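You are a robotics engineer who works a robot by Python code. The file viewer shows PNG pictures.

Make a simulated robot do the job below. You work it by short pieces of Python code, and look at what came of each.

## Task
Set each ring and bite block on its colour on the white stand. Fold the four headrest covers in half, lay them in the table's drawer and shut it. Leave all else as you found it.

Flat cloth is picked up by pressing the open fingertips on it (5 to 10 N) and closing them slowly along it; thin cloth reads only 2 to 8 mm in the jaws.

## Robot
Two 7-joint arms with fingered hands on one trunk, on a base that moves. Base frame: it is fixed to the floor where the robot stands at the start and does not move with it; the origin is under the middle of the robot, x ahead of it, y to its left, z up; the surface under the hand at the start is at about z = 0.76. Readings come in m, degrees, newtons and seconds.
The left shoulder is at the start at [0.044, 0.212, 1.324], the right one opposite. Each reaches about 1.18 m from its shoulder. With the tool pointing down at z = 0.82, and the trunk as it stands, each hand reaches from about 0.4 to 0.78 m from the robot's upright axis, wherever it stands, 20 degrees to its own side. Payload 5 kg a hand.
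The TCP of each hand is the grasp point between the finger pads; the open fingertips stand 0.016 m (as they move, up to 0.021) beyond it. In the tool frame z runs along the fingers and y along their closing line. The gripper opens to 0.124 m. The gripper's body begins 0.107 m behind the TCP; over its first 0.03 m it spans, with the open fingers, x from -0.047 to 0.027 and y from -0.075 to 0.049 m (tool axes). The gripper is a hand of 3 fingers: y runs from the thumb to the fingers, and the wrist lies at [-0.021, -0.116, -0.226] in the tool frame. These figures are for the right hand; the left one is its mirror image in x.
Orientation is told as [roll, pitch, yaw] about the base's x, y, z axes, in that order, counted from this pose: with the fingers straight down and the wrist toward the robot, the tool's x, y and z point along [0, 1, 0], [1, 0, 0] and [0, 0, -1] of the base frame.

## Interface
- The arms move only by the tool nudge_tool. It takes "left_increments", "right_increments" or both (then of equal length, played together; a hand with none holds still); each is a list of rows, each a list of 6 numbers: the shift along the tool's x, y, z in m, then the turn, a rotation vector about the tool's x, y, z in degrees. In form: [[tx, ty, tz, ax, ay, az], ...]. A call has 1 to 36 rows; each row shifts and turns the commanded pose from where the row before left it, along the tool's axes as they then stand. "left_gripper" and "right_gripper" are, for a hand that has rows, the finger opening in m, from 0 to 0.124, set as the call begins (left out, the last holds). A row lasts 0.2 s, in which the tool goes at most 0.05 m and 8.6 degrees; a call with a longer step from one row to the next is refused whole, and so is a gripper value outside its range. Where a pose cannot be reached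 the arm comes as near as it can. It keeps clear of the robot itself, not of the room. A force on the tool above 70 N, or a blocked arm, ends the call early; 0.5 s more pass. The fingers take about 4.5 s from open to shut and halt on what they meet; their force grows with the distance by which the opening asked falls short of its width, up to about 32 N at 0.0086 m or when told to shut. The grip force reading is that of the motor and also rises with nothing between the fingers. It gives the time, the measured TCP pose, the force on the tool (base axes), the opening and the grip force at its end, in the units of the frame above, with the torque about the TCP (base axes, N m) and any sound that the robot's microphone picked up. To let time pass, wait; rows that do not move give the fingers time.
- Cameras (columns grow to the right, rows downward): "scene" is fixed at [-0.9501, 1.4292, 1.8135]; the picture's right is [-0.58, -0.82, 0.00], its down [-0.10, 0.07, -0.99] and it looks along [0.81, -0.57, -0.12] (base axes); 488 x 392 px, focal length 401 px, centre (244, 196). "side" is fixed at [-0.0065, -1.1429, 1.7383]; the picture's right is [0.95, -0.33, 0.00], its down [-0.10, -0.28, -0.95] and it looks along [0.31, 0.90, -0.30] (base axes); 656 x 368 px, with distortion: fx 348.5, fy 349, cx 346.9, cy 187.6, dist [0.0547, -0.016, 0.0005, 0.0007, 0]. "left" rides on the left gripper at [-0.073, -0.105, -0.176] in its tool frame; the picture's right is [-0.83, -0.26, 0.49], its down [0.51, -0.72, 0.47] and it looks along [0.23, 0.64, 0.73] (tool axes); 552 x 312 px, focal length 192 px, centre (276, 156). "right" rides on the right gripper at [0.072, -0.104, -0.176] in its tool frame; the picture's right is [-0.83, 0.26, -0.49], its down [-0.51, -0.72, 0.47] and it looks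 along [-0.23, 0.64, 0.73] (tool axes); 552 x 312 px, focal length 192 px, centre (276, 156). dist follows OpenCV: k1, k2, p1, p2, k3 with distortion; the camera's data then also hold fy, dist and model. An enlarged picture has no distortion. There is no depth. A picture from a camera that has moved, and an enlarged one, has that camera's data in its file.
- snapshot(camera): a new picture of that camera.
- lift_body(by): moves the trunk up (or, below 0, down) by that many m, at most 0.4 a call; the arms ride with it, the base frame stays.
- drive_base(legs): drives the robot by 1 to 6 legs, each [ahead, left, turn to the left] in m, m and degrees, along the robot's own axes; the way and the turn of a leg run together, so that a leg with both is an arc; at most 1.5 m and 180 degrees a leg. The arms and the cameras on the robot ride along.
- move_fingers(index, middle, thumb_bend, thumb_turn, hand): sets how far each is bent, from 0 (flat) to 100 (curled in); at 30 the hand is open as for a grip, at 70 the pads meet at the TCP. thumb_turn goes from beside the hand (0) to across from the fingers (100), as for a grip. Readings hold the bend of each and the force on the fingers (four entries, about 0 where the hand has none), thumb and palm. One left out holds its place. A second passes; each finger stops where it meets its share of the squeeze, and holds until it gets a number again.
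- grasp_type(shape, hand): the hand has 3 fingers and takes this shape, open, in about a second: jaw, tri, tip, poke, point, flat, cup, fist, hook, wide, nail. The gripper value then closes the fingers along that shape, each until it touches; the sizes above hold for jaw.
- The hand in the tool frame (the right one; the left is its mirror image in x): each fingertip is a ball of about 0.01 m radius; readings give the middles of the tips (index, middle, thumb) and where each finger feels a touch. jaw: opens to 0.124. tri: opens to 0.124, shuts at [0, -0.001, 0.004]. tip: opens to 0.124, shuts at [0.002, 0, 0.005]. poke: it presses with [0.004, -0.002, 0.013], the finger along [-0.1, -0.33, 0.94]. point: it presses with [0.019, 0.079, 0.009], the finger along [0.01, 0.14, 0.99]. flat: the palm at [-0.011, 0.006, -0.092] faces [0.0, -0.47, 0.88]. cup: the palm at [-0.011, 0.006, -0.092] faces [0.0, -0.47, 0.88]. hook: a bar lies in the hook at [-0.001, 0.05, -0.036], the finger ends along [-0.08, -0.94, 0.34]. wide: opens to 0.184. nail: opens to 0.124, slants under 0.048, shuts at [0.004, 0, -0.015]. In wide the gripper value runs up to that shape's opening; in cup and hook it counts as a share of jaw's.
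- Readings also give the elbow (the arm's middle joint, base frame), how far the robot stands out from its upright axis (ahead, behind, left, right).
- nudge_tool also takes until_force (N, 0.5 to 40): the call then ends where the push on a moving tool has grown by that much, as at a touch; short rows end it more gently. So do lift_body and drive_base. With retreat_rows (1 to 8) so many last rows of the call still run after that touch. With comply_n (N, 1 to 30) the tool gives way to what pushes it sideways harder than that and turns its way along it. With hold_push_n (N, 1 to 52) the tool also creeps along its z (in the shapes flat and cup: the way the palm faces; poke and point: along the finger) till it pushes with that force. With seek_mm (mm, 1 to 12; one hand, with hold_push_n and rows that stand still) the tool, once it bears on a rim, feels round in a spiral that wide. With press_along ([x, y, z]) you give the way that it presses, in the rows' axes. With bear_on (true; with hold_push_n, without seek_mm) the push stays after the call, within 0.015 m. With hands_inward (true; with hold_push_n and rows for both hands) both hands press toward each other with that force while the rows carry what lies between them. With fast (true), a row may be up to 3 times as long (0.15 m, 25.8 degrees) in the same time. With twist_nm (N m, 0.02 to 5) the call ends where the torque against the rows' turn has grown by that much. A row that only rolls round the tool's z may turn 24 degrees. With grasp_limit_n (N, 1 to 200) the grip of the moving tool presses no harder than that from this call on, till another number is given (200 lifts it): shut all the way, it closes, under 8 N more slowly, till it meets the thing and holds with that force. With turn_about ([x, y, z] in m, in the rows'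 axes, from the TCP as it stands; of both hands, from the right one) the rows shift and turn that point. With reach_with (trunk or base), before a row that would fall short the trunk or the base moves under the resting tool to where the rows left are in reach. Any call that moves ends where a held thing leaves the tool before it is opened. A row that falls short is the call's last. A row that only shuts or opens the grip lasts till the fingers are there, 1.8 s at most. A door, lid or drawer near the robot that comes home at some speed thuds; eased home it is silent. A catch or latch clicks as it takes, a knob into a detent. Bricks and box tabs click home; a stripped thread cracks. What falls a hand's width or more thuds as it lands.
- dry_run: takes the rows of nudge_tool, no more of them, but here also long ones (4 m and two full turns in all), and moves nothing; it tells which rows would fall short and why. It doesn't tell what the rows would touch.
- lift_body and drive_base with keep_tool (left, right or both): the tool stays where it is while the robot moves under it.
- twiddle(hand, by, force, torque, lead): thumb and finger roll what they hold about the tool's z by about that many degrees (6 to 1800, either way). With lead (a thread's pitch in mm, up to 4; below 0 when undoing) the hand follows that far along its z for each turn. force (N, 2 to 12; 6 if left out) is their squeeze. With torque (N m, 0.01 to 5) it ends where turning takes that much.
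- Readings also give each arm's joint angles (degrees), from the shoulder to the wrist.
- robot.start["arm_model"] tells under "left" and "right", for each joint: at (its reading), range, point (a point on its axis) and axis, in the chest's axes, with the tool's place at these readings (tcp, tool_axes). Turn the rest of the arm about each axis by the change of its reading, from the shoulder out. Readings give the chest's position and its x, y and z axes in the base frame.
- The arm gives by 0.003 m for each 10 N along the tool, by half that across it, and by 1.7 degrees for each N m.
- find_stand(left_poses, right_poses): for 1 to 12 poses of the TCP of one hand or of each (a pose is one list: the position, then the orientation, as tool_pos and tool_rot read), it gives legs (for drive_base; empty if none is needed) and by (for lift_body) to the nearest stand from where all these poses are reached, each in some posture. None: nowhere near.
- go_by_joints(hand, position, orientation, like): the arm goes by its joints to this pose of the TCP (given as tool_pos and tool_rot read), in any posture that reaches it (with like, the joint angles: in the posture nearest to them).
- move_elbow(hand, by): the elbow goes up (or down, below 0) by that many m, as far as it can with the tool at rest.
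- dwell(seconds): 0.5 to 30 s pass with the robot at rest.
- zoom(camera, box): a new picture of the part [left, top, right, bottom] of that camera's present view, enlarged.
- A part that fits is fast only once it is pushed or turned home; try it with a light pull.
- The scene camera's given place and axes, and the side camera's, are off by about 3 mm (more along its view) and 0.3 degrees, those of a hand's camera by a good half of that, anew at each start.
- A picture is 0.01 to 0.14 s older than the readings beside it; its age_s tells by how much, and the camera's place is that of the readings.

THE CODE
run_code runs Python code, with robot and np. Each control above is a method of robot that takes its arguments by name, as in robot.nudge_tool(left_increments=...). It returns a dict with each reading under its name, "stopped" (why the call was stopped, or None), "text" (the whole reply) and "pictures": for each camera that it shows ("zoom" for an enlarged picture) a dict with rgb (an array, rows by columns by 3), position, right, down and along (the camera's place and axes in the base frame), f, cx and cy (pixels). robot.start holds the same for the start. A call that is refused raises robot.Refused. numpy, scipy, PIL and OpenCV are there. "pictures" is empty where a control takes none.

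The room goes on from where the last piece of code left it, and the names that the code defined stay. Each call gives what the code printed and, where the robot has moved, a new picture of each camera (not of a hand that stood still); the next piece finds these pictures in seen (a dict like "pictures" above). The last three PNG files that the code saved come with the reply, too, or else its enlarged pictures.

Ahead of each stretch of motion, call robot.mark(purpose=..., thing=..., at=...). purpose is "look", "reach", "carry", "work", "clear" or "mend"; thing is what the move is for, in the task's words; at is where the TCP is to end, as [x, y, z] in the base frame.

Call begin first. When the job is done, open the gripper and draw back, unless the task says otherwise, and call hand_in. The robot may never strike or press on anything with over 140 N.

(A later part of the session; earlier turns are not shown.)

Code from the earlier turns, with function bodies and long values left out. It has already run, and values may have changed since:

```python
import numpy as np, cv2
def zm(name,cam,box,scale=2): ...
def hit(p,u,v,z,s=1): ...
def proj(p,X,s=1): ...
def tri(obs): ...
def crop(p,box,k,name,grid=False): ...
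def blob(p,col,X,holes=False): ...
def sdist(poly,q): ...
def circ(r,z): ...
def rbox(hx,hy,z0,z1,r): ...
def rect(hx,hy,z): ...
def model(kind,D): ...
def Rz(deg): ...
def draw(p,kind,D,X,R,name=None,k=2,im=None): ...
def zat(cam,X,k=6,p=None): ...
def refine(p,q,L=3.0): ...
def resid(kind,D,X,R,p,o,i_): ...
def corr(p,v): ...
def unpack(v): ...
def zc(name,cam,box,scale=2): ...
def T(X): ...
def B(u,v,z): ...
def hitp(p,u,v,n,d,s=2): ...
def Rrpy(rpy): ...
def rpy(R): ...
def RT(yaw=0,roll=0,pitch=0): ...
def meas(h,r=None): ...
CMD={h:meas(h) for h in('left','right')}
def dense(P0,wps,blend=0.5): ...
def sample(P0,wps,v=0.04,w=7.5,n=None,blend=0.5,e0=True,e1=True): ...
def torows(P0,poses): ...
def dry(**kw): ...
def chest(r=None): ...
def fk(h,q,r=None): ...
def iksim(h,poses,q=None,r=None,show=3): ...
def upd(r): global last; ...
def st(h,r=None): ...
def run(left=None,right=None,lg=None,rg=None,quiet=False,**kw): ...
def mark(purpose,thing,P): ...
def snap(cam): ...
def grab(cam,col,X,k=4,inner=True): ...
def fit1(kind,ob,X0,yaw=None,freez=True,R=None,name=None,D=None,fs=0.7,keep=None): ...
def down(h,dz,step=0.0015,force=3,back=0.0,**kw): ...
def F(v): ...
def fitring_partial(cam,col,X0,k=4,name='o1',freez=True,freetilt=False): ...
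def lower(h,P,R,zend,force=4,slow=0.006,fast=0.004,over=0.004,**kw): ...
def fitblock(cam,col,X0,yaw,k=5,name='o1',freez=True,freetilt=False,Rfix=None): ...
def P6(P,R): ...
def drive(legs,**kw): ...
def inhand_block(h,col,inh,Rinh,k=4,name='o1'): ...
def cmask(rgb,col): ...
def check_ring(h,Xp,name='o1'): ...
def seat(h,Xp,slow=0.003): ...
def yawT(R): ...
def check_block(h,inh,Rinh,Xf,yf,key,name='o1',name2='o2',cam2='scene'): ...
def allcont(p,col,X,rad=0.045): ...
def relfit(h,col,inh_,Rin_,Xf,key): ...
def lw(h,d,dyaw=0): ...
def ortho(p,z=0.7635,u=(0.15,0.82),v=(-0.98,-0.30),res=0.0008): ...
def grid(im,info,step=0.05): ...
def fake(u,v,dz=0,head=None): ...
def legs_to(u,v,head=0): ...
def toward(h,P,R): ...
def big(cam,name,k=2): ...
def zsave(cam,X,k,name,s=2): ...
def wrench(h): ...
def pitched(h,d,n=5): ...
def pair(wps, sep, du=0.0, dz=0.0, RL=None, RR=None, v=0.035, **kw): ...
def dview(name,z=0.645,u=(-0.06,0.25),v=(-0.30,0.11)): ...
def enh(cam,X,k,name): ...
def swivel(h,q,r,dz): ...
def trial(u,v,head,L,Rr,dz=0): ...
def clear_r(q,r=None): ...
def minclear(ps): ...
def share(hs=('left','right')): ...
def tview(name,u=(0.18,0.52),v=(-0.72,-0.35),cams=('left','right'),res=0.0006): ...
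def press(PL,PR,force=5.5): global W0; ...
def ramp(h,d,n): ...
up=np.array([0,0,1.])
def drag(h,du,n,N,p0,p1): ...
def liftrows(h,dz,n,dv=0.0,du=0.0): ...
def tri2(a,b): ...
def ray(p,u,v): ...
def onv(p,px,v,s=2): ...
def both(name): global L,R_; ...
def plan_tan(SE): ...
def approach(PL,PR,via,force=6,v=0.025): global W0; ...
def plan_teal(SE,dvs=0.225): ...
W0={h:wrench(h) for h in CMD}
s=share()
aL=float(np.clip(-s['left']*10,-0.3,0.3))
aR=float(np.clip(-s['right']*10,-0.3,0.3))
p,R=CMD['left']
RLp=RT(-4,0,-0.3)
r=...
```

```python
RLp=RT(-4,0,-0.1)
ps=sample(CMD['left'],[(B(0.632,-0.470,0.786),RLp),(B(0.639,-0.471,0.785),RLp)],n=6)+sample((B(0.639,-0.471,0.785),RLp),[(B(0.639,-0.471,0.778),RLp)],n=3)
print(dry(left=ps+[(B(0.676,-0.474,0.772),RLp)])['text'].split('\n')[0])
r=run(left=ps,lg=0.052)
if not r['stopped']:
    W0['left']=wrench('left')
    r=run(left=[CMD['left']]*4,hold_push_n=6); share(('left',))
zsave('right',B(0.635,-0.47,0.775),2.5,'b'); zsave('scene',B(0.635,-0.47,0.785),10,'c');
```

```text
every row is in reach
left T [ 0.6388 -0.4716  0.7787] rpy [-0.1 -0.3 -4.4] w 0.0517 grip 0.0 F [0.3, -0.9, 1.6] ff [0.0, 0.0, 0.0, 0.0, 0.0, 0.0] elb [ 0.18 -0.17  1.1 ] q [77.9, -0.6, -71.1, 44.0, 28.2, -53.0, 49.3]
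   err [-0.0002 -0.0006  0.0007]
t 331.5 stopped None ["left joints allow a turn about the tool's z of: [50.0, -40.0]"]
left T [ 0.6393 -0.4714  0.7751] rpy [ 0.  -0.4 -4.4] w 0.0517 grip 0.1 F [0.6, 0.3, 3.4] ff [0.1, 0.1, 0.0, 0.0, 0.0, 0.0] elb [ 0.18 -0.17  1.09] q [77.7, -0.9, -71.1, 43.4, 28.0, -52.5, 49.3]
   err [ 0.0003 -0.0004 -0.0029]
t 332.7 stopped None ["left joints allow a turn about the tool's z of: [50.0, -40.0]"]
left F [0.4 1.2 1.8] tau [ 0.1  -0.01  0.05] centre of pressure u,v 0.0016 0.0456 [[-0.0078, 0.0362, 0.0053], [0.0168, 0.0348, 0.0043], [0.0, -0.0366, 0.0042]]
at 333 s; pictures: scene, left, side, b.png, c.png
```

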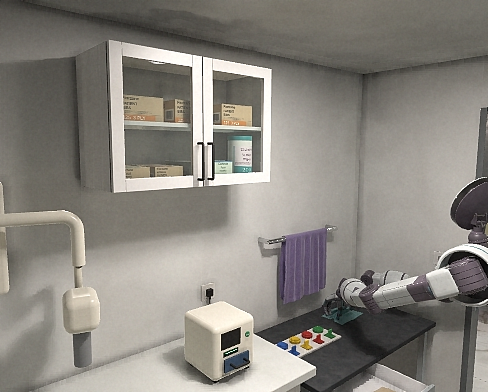

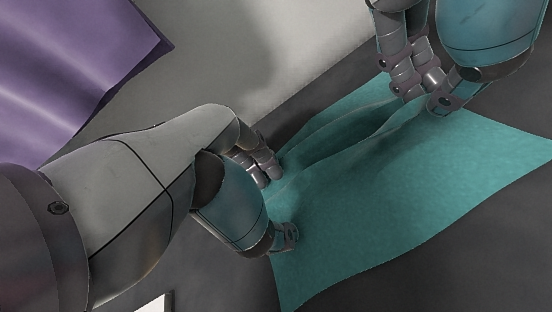

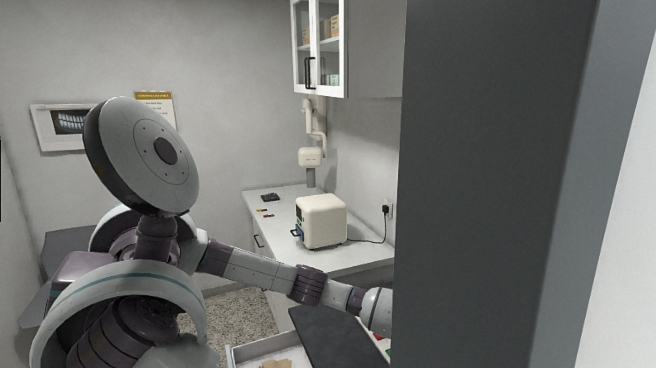

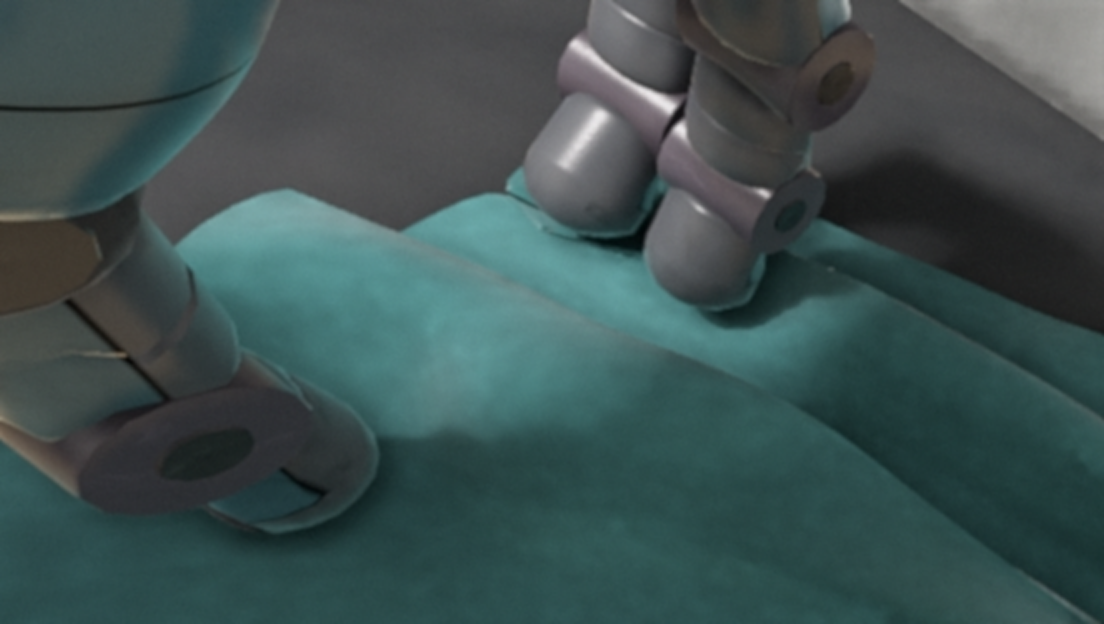

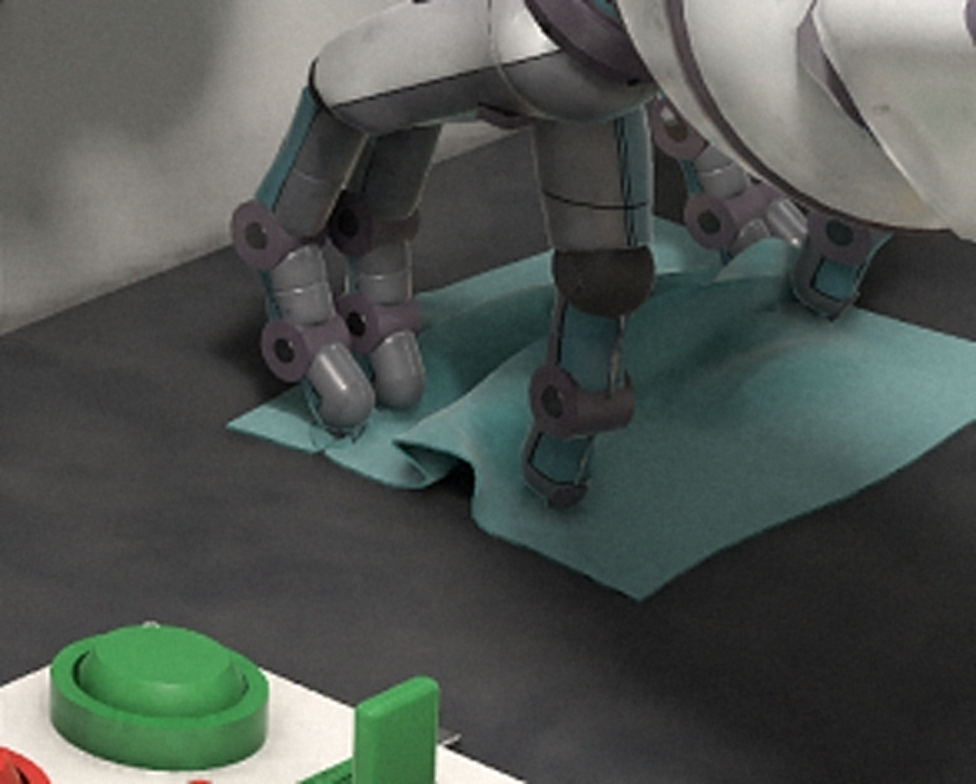

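```python
p,R=CMD['left']
ps=drag('left',0.021,8,9,-0.2,-0.5)
r=run(left=ps,lg=0.094,hold_push_n=6.5); share(('left',))
tview('a',u=(0.46,0.80),v=(-0.75,-0.38)); zsave('right',B(0.65,-0.47,0.775),2.2,'b'); zsave('scene',B(0.65,-0.47,0.785),10,'c');
```

```text
left T [ 0.66   -0.4714  0.7735] rpy [ 0.  -0.7 -4.4] w 0.068 grip 1.8 F [1.6, -0.6, 5.2] ff [0.1, 0.0, 0.0, 0.1, 0.0, 0.0] elb [ 0.19 -0.2   1.11] q [79.2, -4.4, -70.1, 34.8, 29.4, -48.6, 45.7]
   err [-0.0003  0.     -0.0016]
t 335.0 stopped None ["left joints allow a turn about the tool's z of: [30.0, -30.0]"]
left F [1.3 0.2 3.6] tau [-0.01 -0.1   0.01] centre of pressure u,v 0.0222 -0.0033 [[-0.0082, 0.0437, 0.006], [0.0139, 0.049, 0.0037], [-0.0011, -0.038, 0.0039]]
at 335 s; pictures: scene, left, side, a.png, b.png, c.png
```

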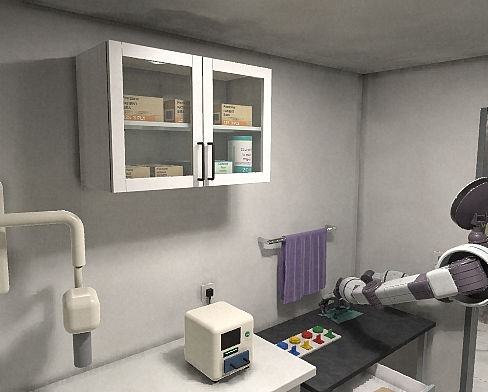

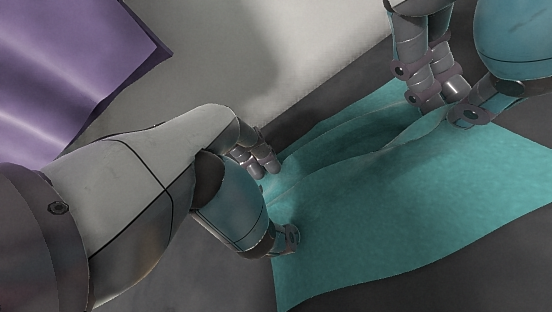

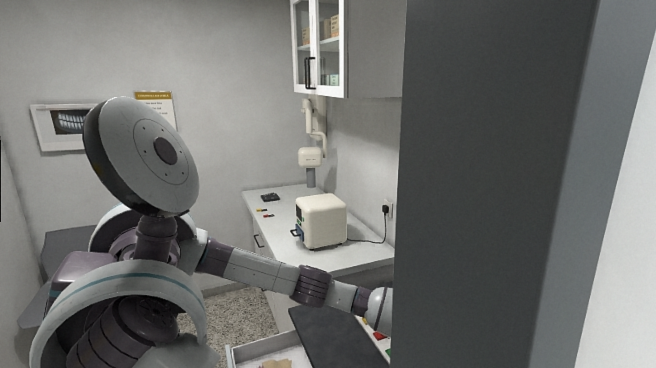

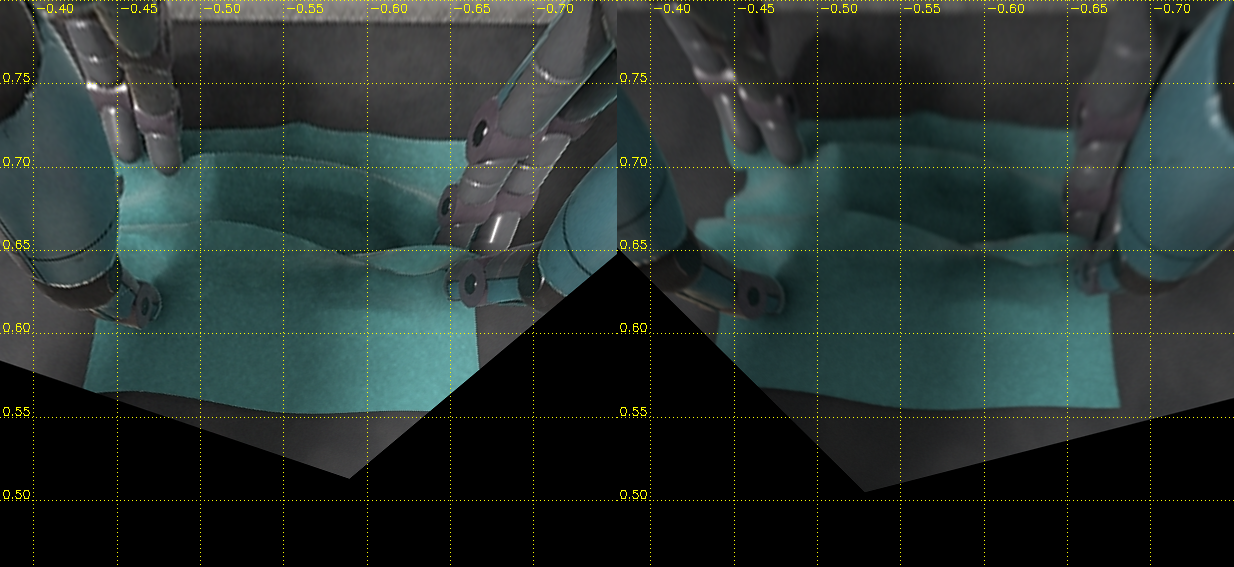

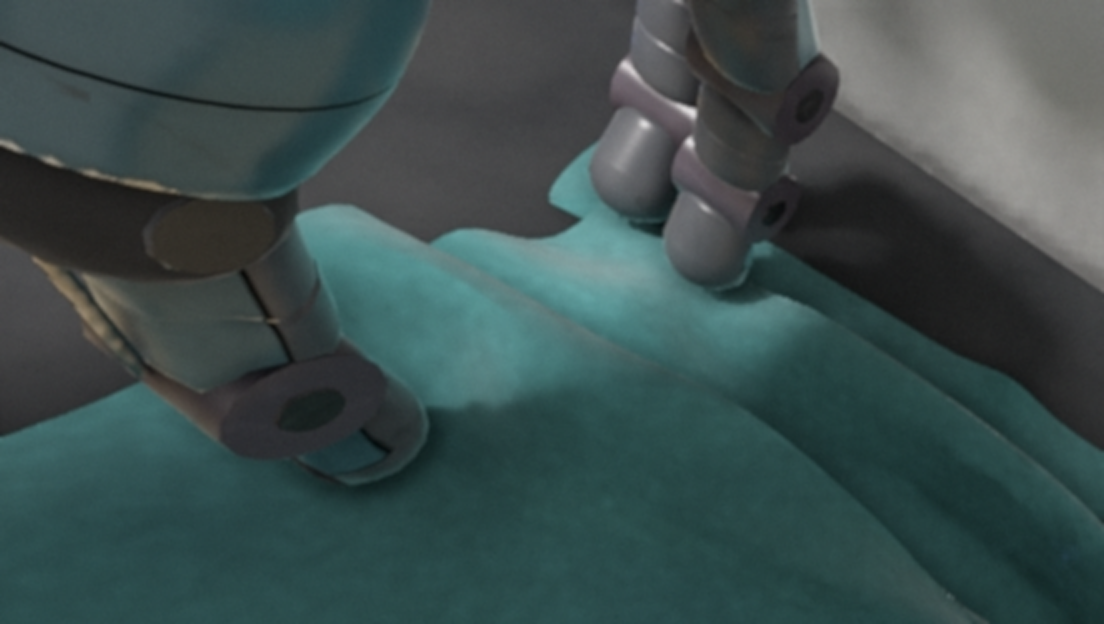

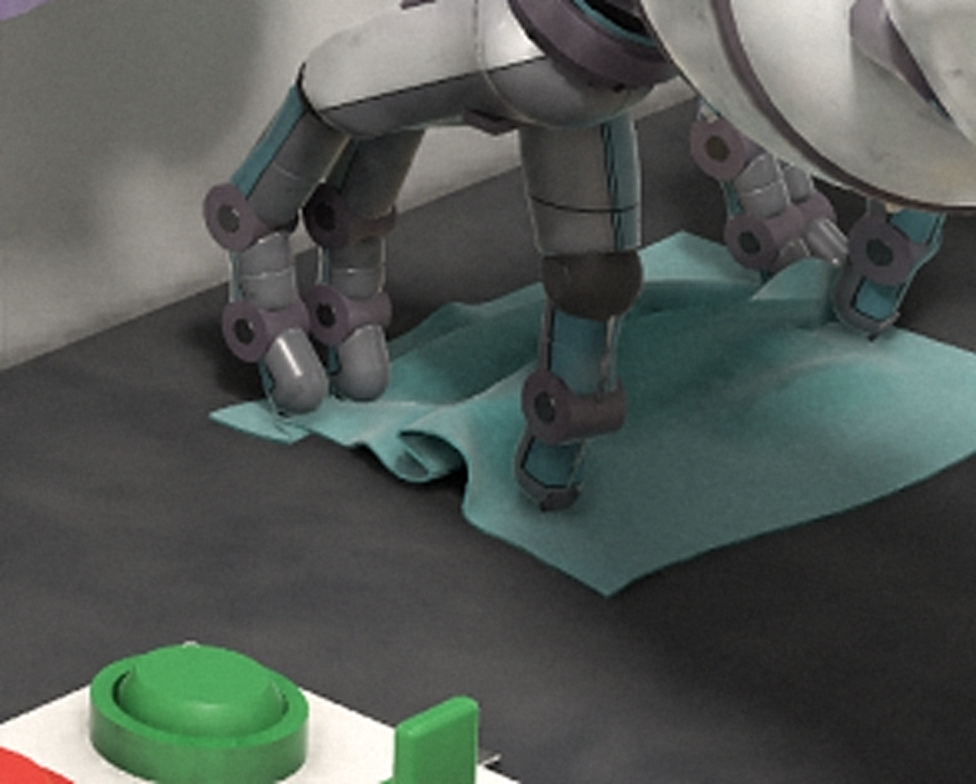

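```python
p,R=CMD['left']; RLp=RT(-2,0,2.5); PL=B(0.552,-0.470,0.7815)
def gorun(h,wps,g=None,**kw):
    r=run(**{h:sample(CMD[h],wps,**kw)},**({h[0]+'g':g} if g is not None else {}),quiet=True)
    if r['stopped'] and 'held thing' in r['stopped']:
        k=int(np.argmin([np.linalg.norm(w[0]-CMD[h][0]) for w in wps])); rest=wps[k+1:] if k+1<len(wps) else wps[-1:]
        r=run(**{h:sample(CMD[h],rest,**kw)},quiet=True)
    st(h); return r
r=gorun('left',[(p+0.036*up+B(-0.004,0,0),R),(B(0.57,-0.470,0.812),RLp),(PL+0.008*up,RLp)],g=0.074,v=0.025)
CMD['left']=meas('left')
r=run(left=sample(CMD['left'],[(PL,RLp)],n=3),quiet=True); W0['left']=wrench('left')
r=run(left=[CMD['left']]*4,hold_push_n=4.5); share(('left',))
tview('a',u=(0.44,0.78),v=(-0.75,-0.38)); zsave('scene',B(0.61,-0.47,0.785),8,'c');
```

```text
t 337.1 stopped None ["left joints allow a turn about the tool's z of: [90.0, -60.0]"]
left T [ 0.5518 -0.4705  0.7866] rpy [-0.1  2.3 -1.9] w 0.0733 grip 0.1 F [-0.1, 0.5, 0.2] ff [0.1, 0.1, 0.1, 0.0, 0.0, 0.0] elb [ 0.17 -0.1   1.08] q [75.6, 8.0, -75.8, 66.2, 27.0, -65.7, 61.7]
t 338.0 stopped None ["left joints allow a turn about the tool's z of: [90.0, -60.0]"]
left T [ 0.5512 -0.4702  0.7762] rpy [ 0.2  2.6 -1.9] w 0.0733 grip 0.1 F [0.1, 0.3, 3.0] ff [0.1, 0.0, 0.0, 0.1, 0.0, 0.0] elb [ 0.17 -0.11  1.07] q [75.1, 7.5, -75.9, 65.0, 26.8, -65.1, 61.4]
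   err [-0.0008 -0.0002 -0.0053]
t 339.1 stopped None ["left joints allow a turn about the tool's z of: [90.0, -60.0]"]
left F [0.4 0.5 2.5] tau [-0.07 -0.08 -0.01] centre of pressure u,v 0.031 -0.0299 [[-0.0084, 0.0461, 0.0043], [0.014, 0.047, 0.0039], [0.0002, -0.0477, 0.0037]]
at 339 s; pictures: scene, left, side, a.png, c.png
```

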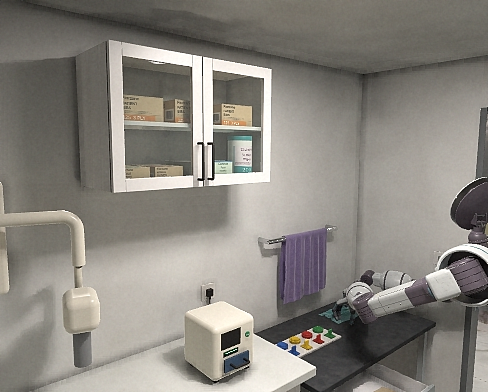

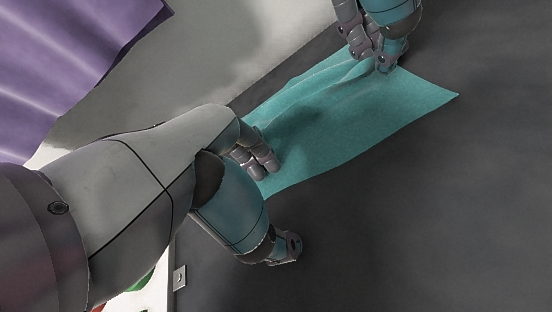

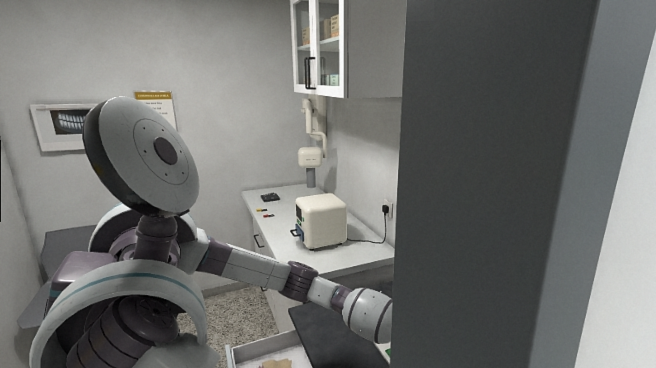

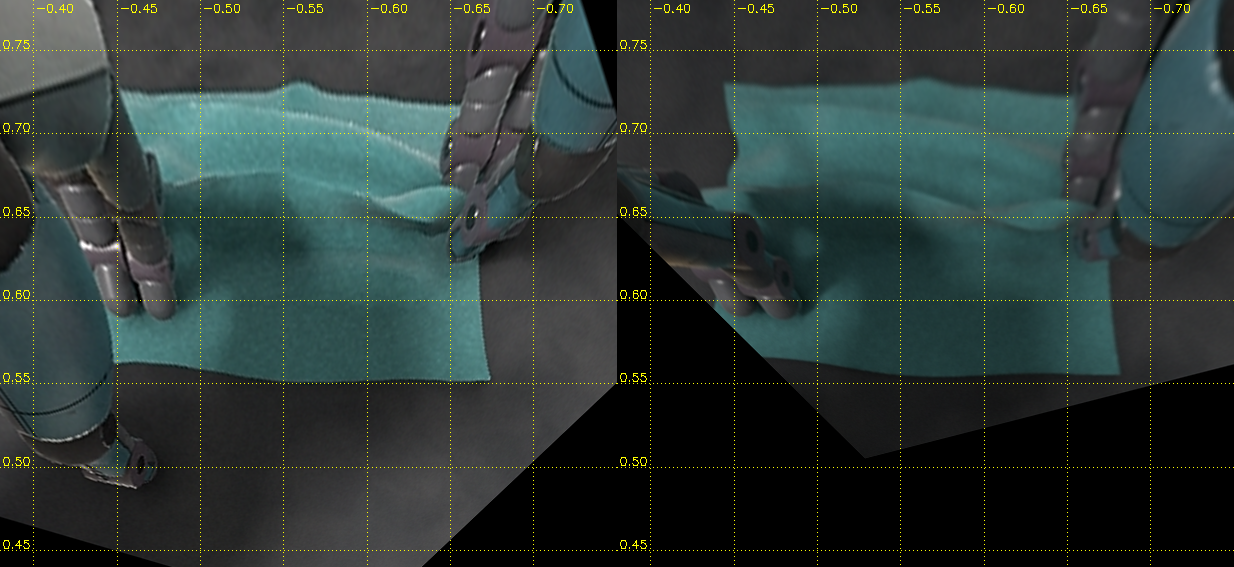

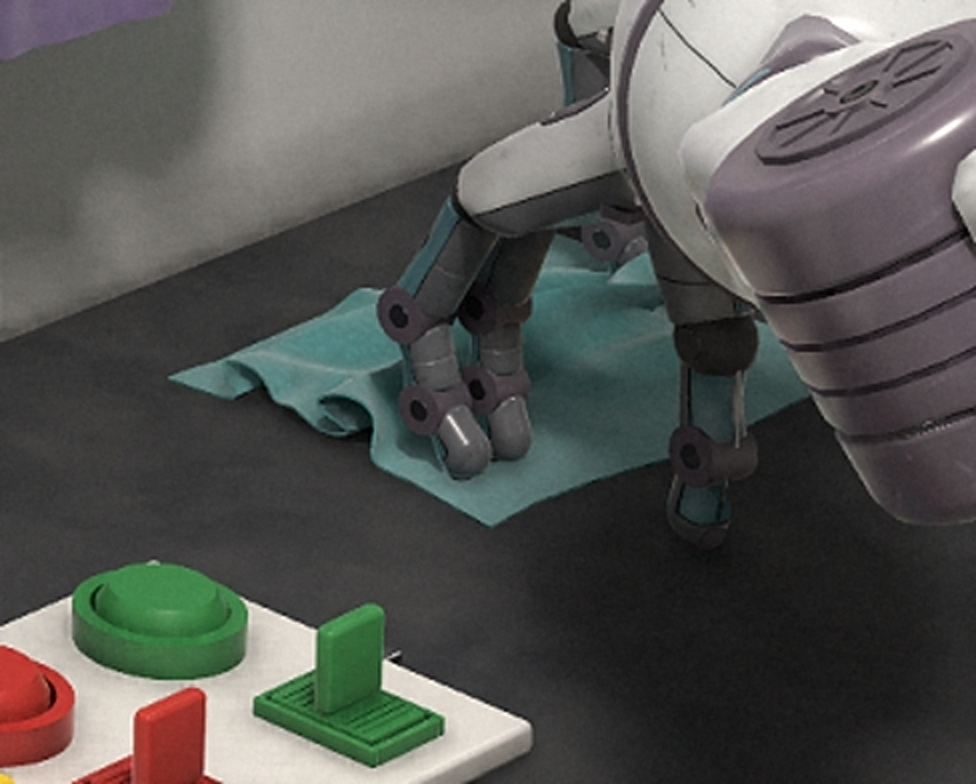

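```python
p,R=CMD['left']
ps=sample((p,R),[(p+B(-0.05,-0.012,0),R)],n=8)
r=run(left=ps,hold_push_n=4.5); share(('left',)); st('right')
tview('a',u=(0.44,0.78),v=(-0.75,-0.38)); zsave('scene',B(0.61,-0.47,0.785),8,'c');
```

```text
left T [ 0.5027 -0.4815  0.7762] rpy [ 0.2  2.3 -1.8] w 0.073 grip 0.2 F [2.0, 0.4, 3.8] ff [0.0, 0.1, 0.0, 0.0, 0.0, 0.0] elb [ 0.16 -0.09  1.05] q [72.5, 9.6, -76.2, 73.9, 23.2, -70.2, 65.7]
   err [0.0016 0.0006 0.    ]
t 341.2 stopped None ["left joints allow a turn about the tool's z of: [110.0, -80.0]"]
left F [2.3 0.4 3.3] tau [-0.   -0.15  0.01] centre of pressure u,v 0.0349 -0.0029 [[-0.0092, 0.0444, 0.0042], [0.014, 0.047, 0.0039], [0.0002, -0.0477, 0.0037]]
right T [ 0.6443 -0.6595  0.7765] rpy [ 0.1  0.6 -0.1] w 0.0049 grip 10.3 F [0.1, -0.2, 1.2] ff [0.0, 0.1, 0.0, 0.0, 0.0, 0.0] elb [ 0.09 -0.75  1.04] q [62.8, 26.6, -36.2, 58.1, 33.3, -53.9, 15.5]
at 341 s; pictures: scene, left, side, a.png, c.png
```

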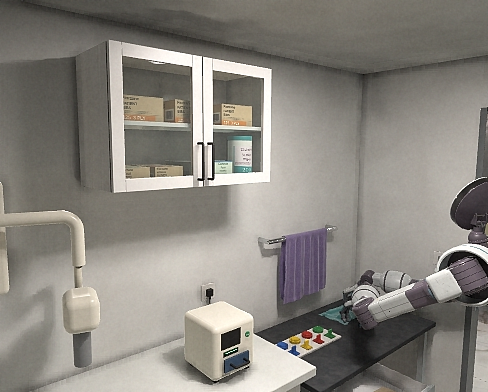

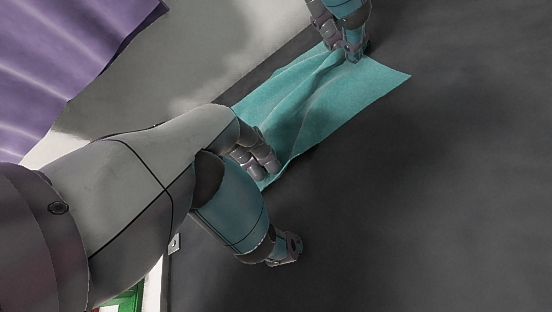

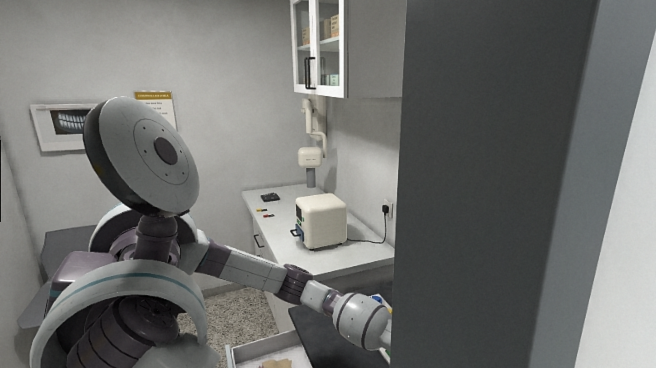

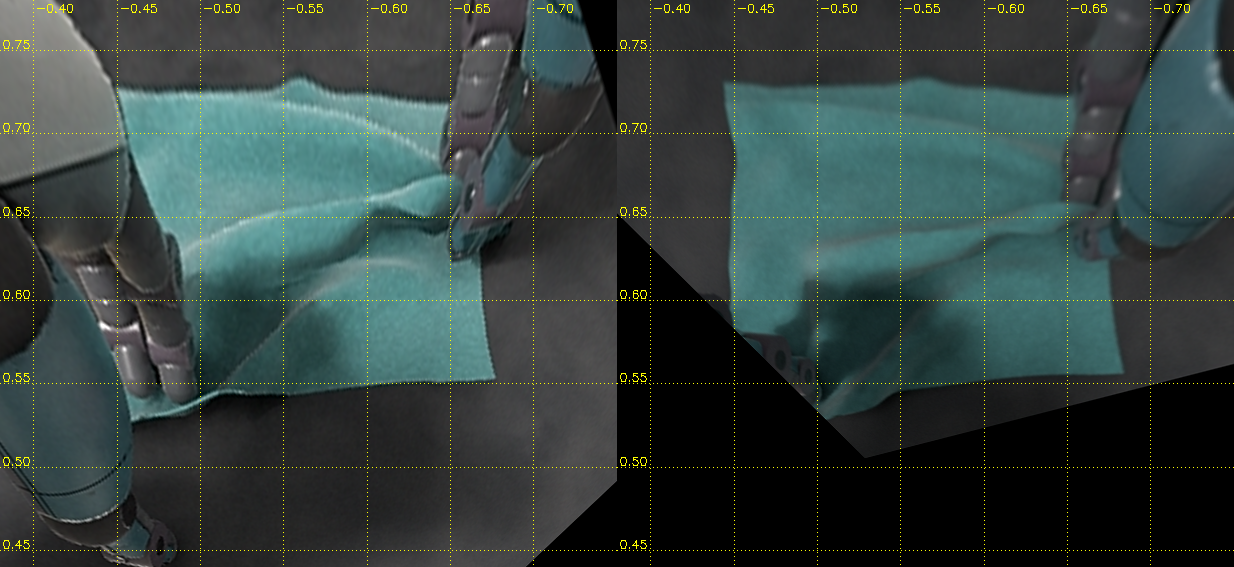

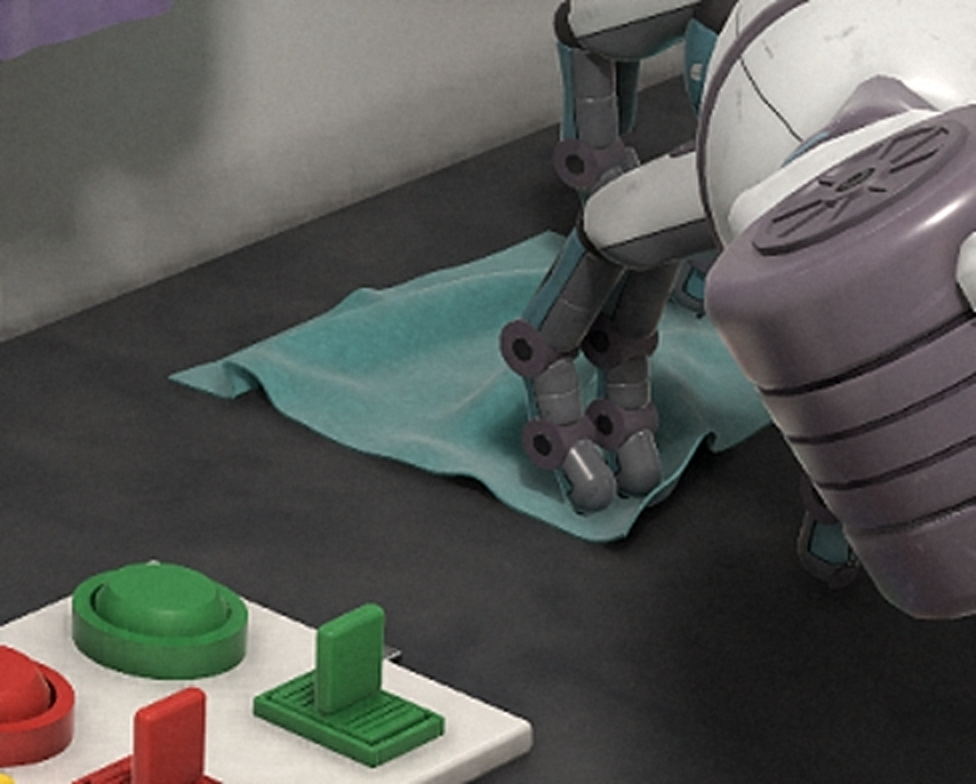

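```python
p,R=CMD['left']; RLp=RT(-2,0,0.0); PL=B(0.6395,-0.471,0.7795)
mark('reach','teal headrest cover',PL)
r=gorun('left',[(p+0.03*up+B(0.002,0,0),R),(PL+B(-0.02,0,0.03),RLp),(PL+0.008*up,RLp)],v=0.025)
CMD['left']=meas('left')
r=run(left=sample(CMD['left'],[(PL,RLp)],n=3),quiet=True); W0['left']=wrench('left')
r=run(left=[CMD['left']]*5,hold_push_n=6.5,grasp_limit_n=200); share(('left',))
tview('a',u=(0.44,0.78),v=(-0.75,-0.38)); zsave('scene',B(0.63,-0.47,0.785),9,'c'); st('right')
```

```text
t 343.5 stopped None ["left joints allow a turn about the tool's z of: [50.0, -40.0]"]
left T [ 0.6385 -0.4708  0.7849] rpy [-0.   0.7 -2. ] w 0.0749 grip 0.1 F [0.0, 0.2, 0.2] ff [0.0, 0.1, 0.0, 0.0, 0.1, 0.0] elb [ 0.19 -0.17  1.1 ] q [78.9, -1.0, -72.4, 43.6, 29.3, -55.0, 51.7]
t 344.3 stopped None ["left joints allow a turn about the tool's z of: [50.0, -40.0]"]
left T [ 0.6399 -0.472   0.7732] rpy [-0.1 -0.5 -2. ] w 0.0745 grip 0.1 F [-1.5, 0.9, 7.0] ff [0.0, 0.0, 0.1, 0.1, 0.0, 0.0] elb [ 0.18 -0.18  1.1 ] q [78.2, -1.6, -72.6, 42.2, 27.6, -52.9, 52.7]
   err [ 0.0004 -0.001  -0.0063]
t 345.5 stopped None ["left joints allow a turn about the tool's z of: [50.0, -30.0]"]
left F [-1.4  1.   6.7] tau [ 0.06 -0.28  0.04] centre of pressure u,v 0.0444 0.0059 [[-0.0079, 0.0476, 0.0044], [0.0148, 0.0471, 0.0049], [0.0002, -0.0477, 0.0037]]
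right T [ 0.6435 -0.6594  0.7763] rpy [ 0.1  0.5 -0.1] w 0.0049 grip 10.8 F [0.5, -0.8, 1.9] ff [0.0, 0.1, 0.0, 0.0, 0.0, 0.0] elb [ 0.09 -0.75  1.04] q [62.7, 26.6, -36.3, 57.9, 33.3, -53.7, 15.4]
at 346 s; pictures: scene, left, side, a.png, c.png
```

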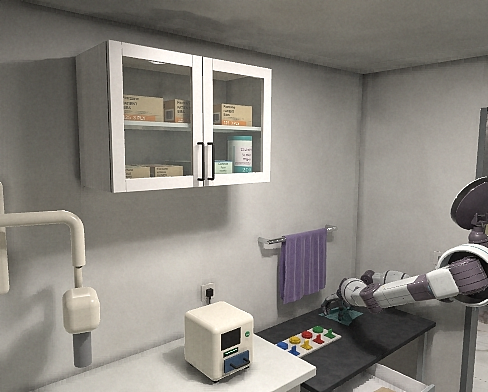

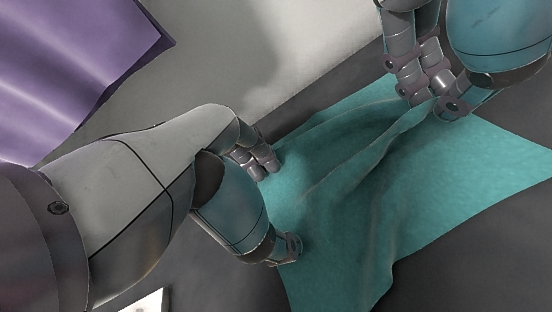

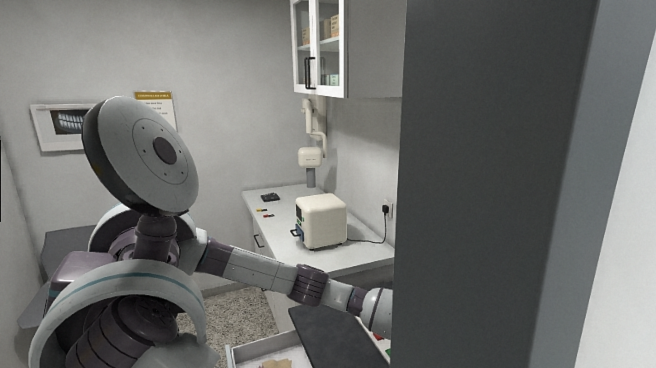

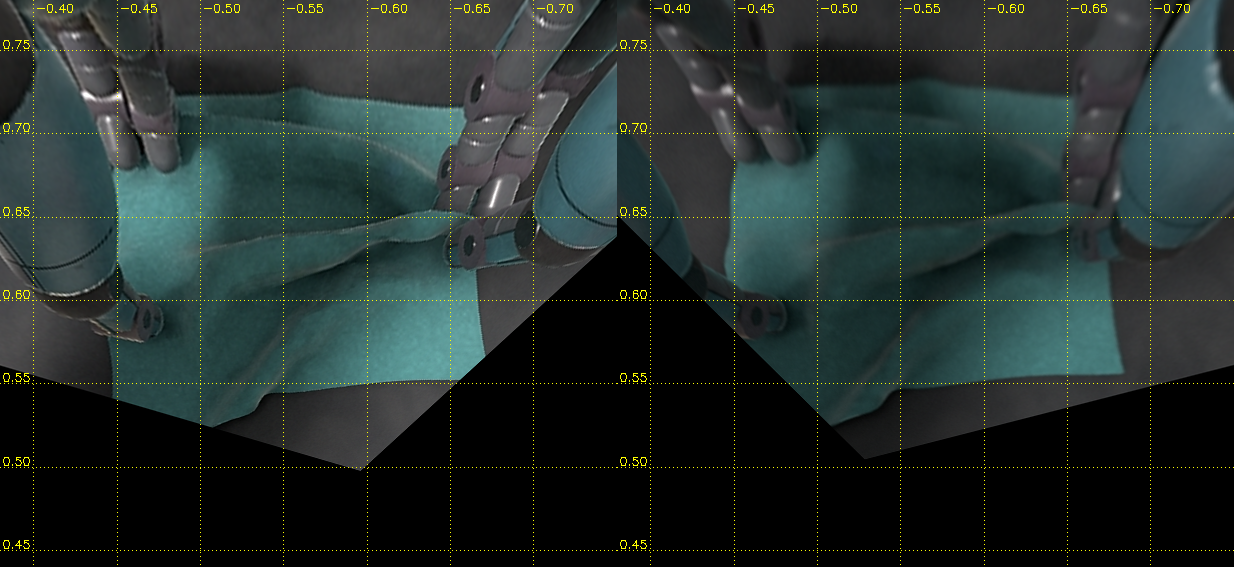

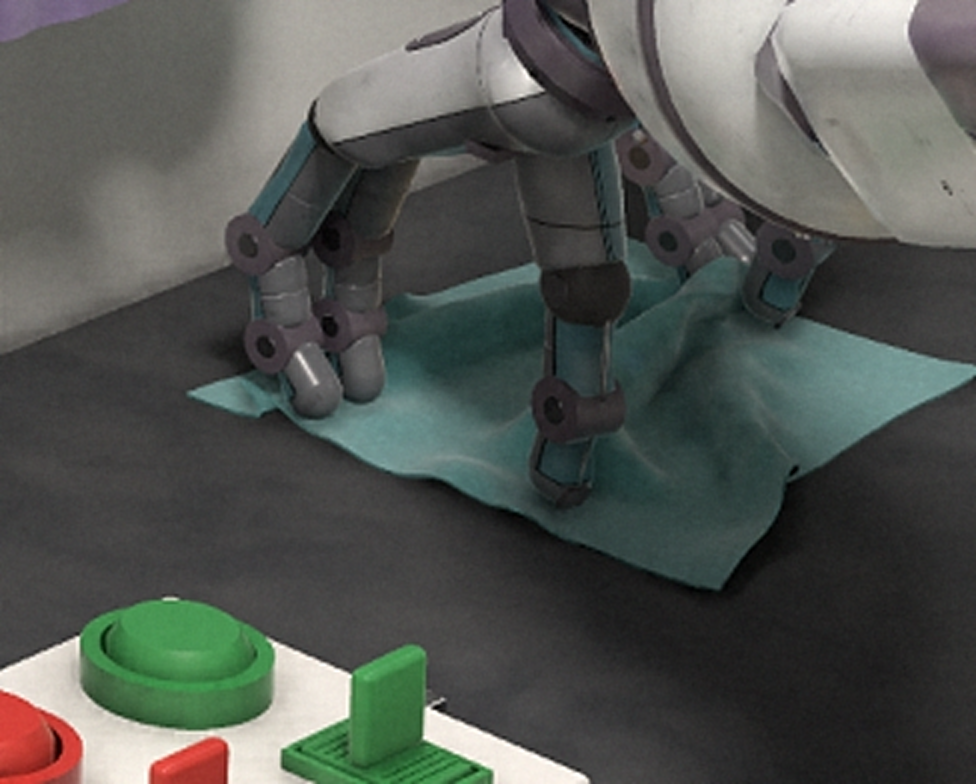

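```python
mark('work','teal headrest cover',B(0.626,-0.472,0.774))
r=run(left=drag('left',-0.013,11,13,-0.4,0.2),lg=0.018,hold_push_n=6.5); share(('left',))
zsave('right',B(0.63,-0.47,0.775),2.5,'b'); zsave('scene',B(0.63,-0.47,0.785),10,'c');
```

```text
left T [ 0.6272 -0.4712  0.7739] rpy [-0.3 -0.4 -1.9] w 0.0057 grip 1.8 F [1.9, 0.5, 7.7] ff [0.0, 0.0, 0.0, 0.0, 0.0, 0.1] elb [ 0.18 -0.16  1.09] q [77.2, 0.4, -72.6, 46.9, 26.6, -54.9, 54.4]
   err [0.0003 0.0009 0.0007]
t 348.3 stopped None ["left joints allow a turn about the tool's z of: [60.0, -40.0]"]
left F [1.9 0.3 7.4] tau [-0.03 -0.11  0.03] centre of pressure u,v 0.0106 -0.0047 [[-0.0076, 0.0046, 0.0046], [0.0152, 0.0152, 0.0043], [0.0006, -0.0131, 0.0027]]
at 348 s; pictures: scene, left, side, b.png, c.png
```

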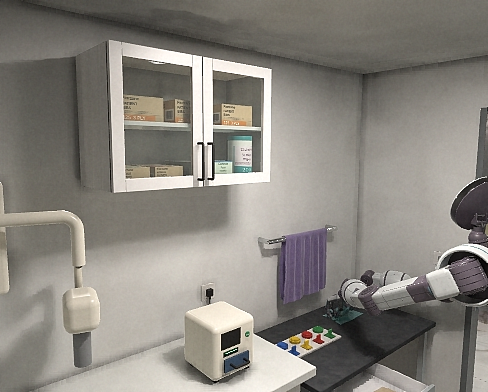

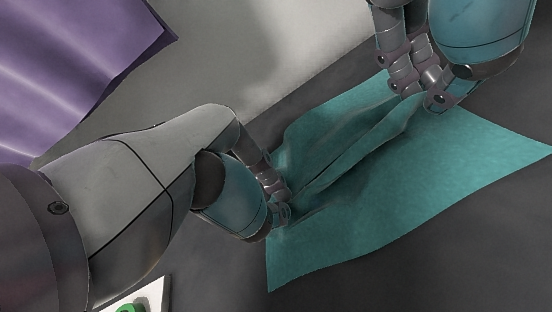

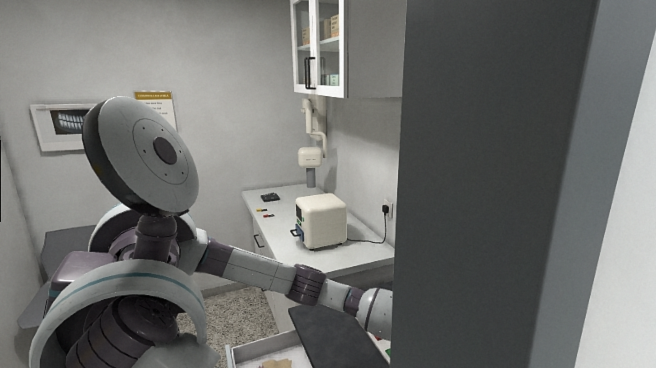

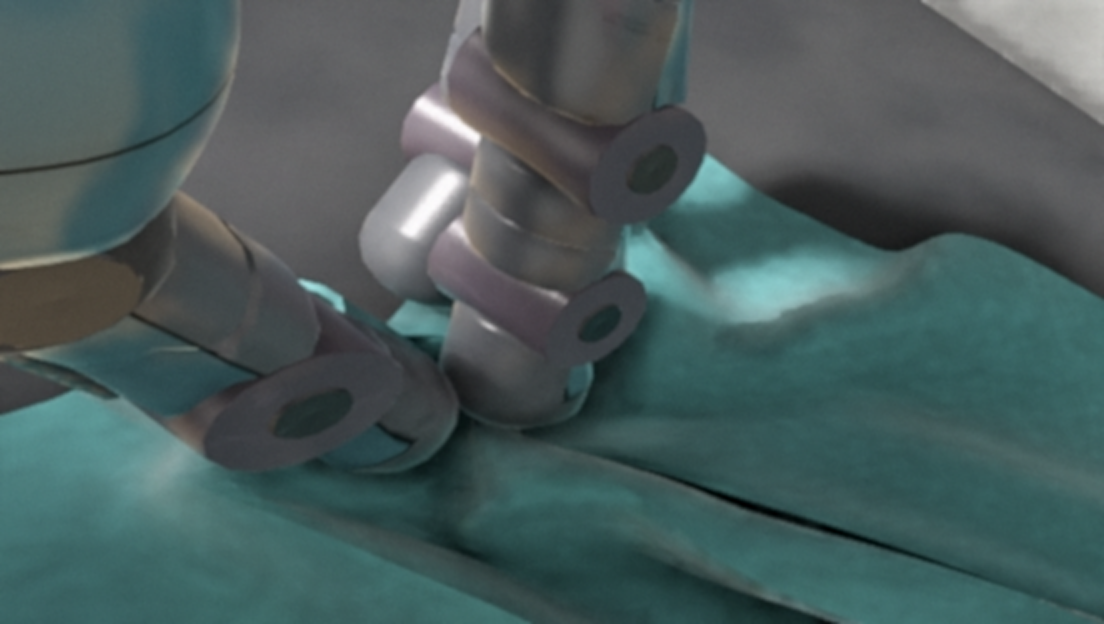

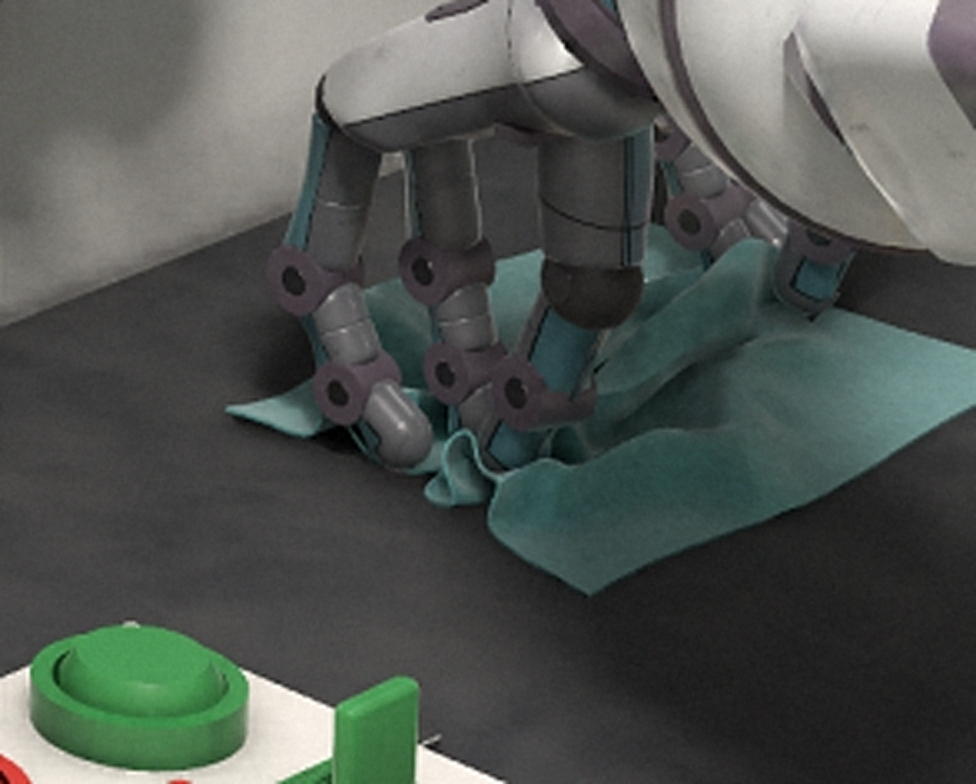

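```python
r=run(left=[CMD['left']]*5,lg=0.0,hold_push_n=3,grasp_limit_n=11); print(r['left_fingertips'],r['left_bend'])
zsave('right',B(0.63,-0.47,0.775),2.5,'a')
r=run(left=liftrows('left',0.022,6,-0.001)); print(r['left_fingertips'],r['left_bend'])
zsave('right',B(0.63,-0.47,0.785),2.5,'b'); zsave('scene',B(0.63,-0.47,0.785),10,'c');
```

```text
left T [ 0.6264 -0.471   0.7734] rpy [-0.2 -0.1 -1.9] w 0.0004 grip 10.9 F [1.1, -0.8, 2.8] ff [0.0, 0.1, 0.1, 0.1, 0.1, 0.1] elb [ 0.18 -0.16  1.09] q [77.2, 0.5, -72.5, 47.1, 26.7, -55.3, 54.2]
   err [-0.0008  0.0002 -0.0005]
t 350.0 stopped None ["left joints allow a turn about the tool's z of: [60.0, -40.0]"]
[[-0.0084, 0.0016, 0.0043], [0.0154, 0.0092, 0.0028], [0.0014, -0.0105, 0.0015]] [71.0, 71.0, 69.0, 100.0]
left T [ 0.6264 -0.4721  0.789 ] rpy [-0.2 -0.1 -1.9] w 0.0 grip 10.9 F [-0.1, 0.2, 0.5] ff [0.1, 0.1, 0.0, 0.0, 0.1, 0.0] elb [ 0.18 -0.16  1.09] q [77.7, 1.1, -72.0, 49.0, 26.9, -57.1, 54.2]
   err [-0.     -0.0001 -0.0064]
t 351.3 stopped stopped in row 5 (left hand): the held thing left the tool; the commanded pose is now the measured one ["left joints allow a turn about the tool's z of: [60.0, -40.0]", 'stopped in row 5 (left hand): the held thing left the tool; the commanded pose is now the measured one']
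[[-0.0084, 0.0016, 0.0043], [0.0148, 0.0086, 0.0031], [0.0019, -0.0105, 0.0016]] [71.0, 71.0, 69.0, 100.0]
at 351 s; pictures: scene, left, side, a.png, b.png, c.png
```

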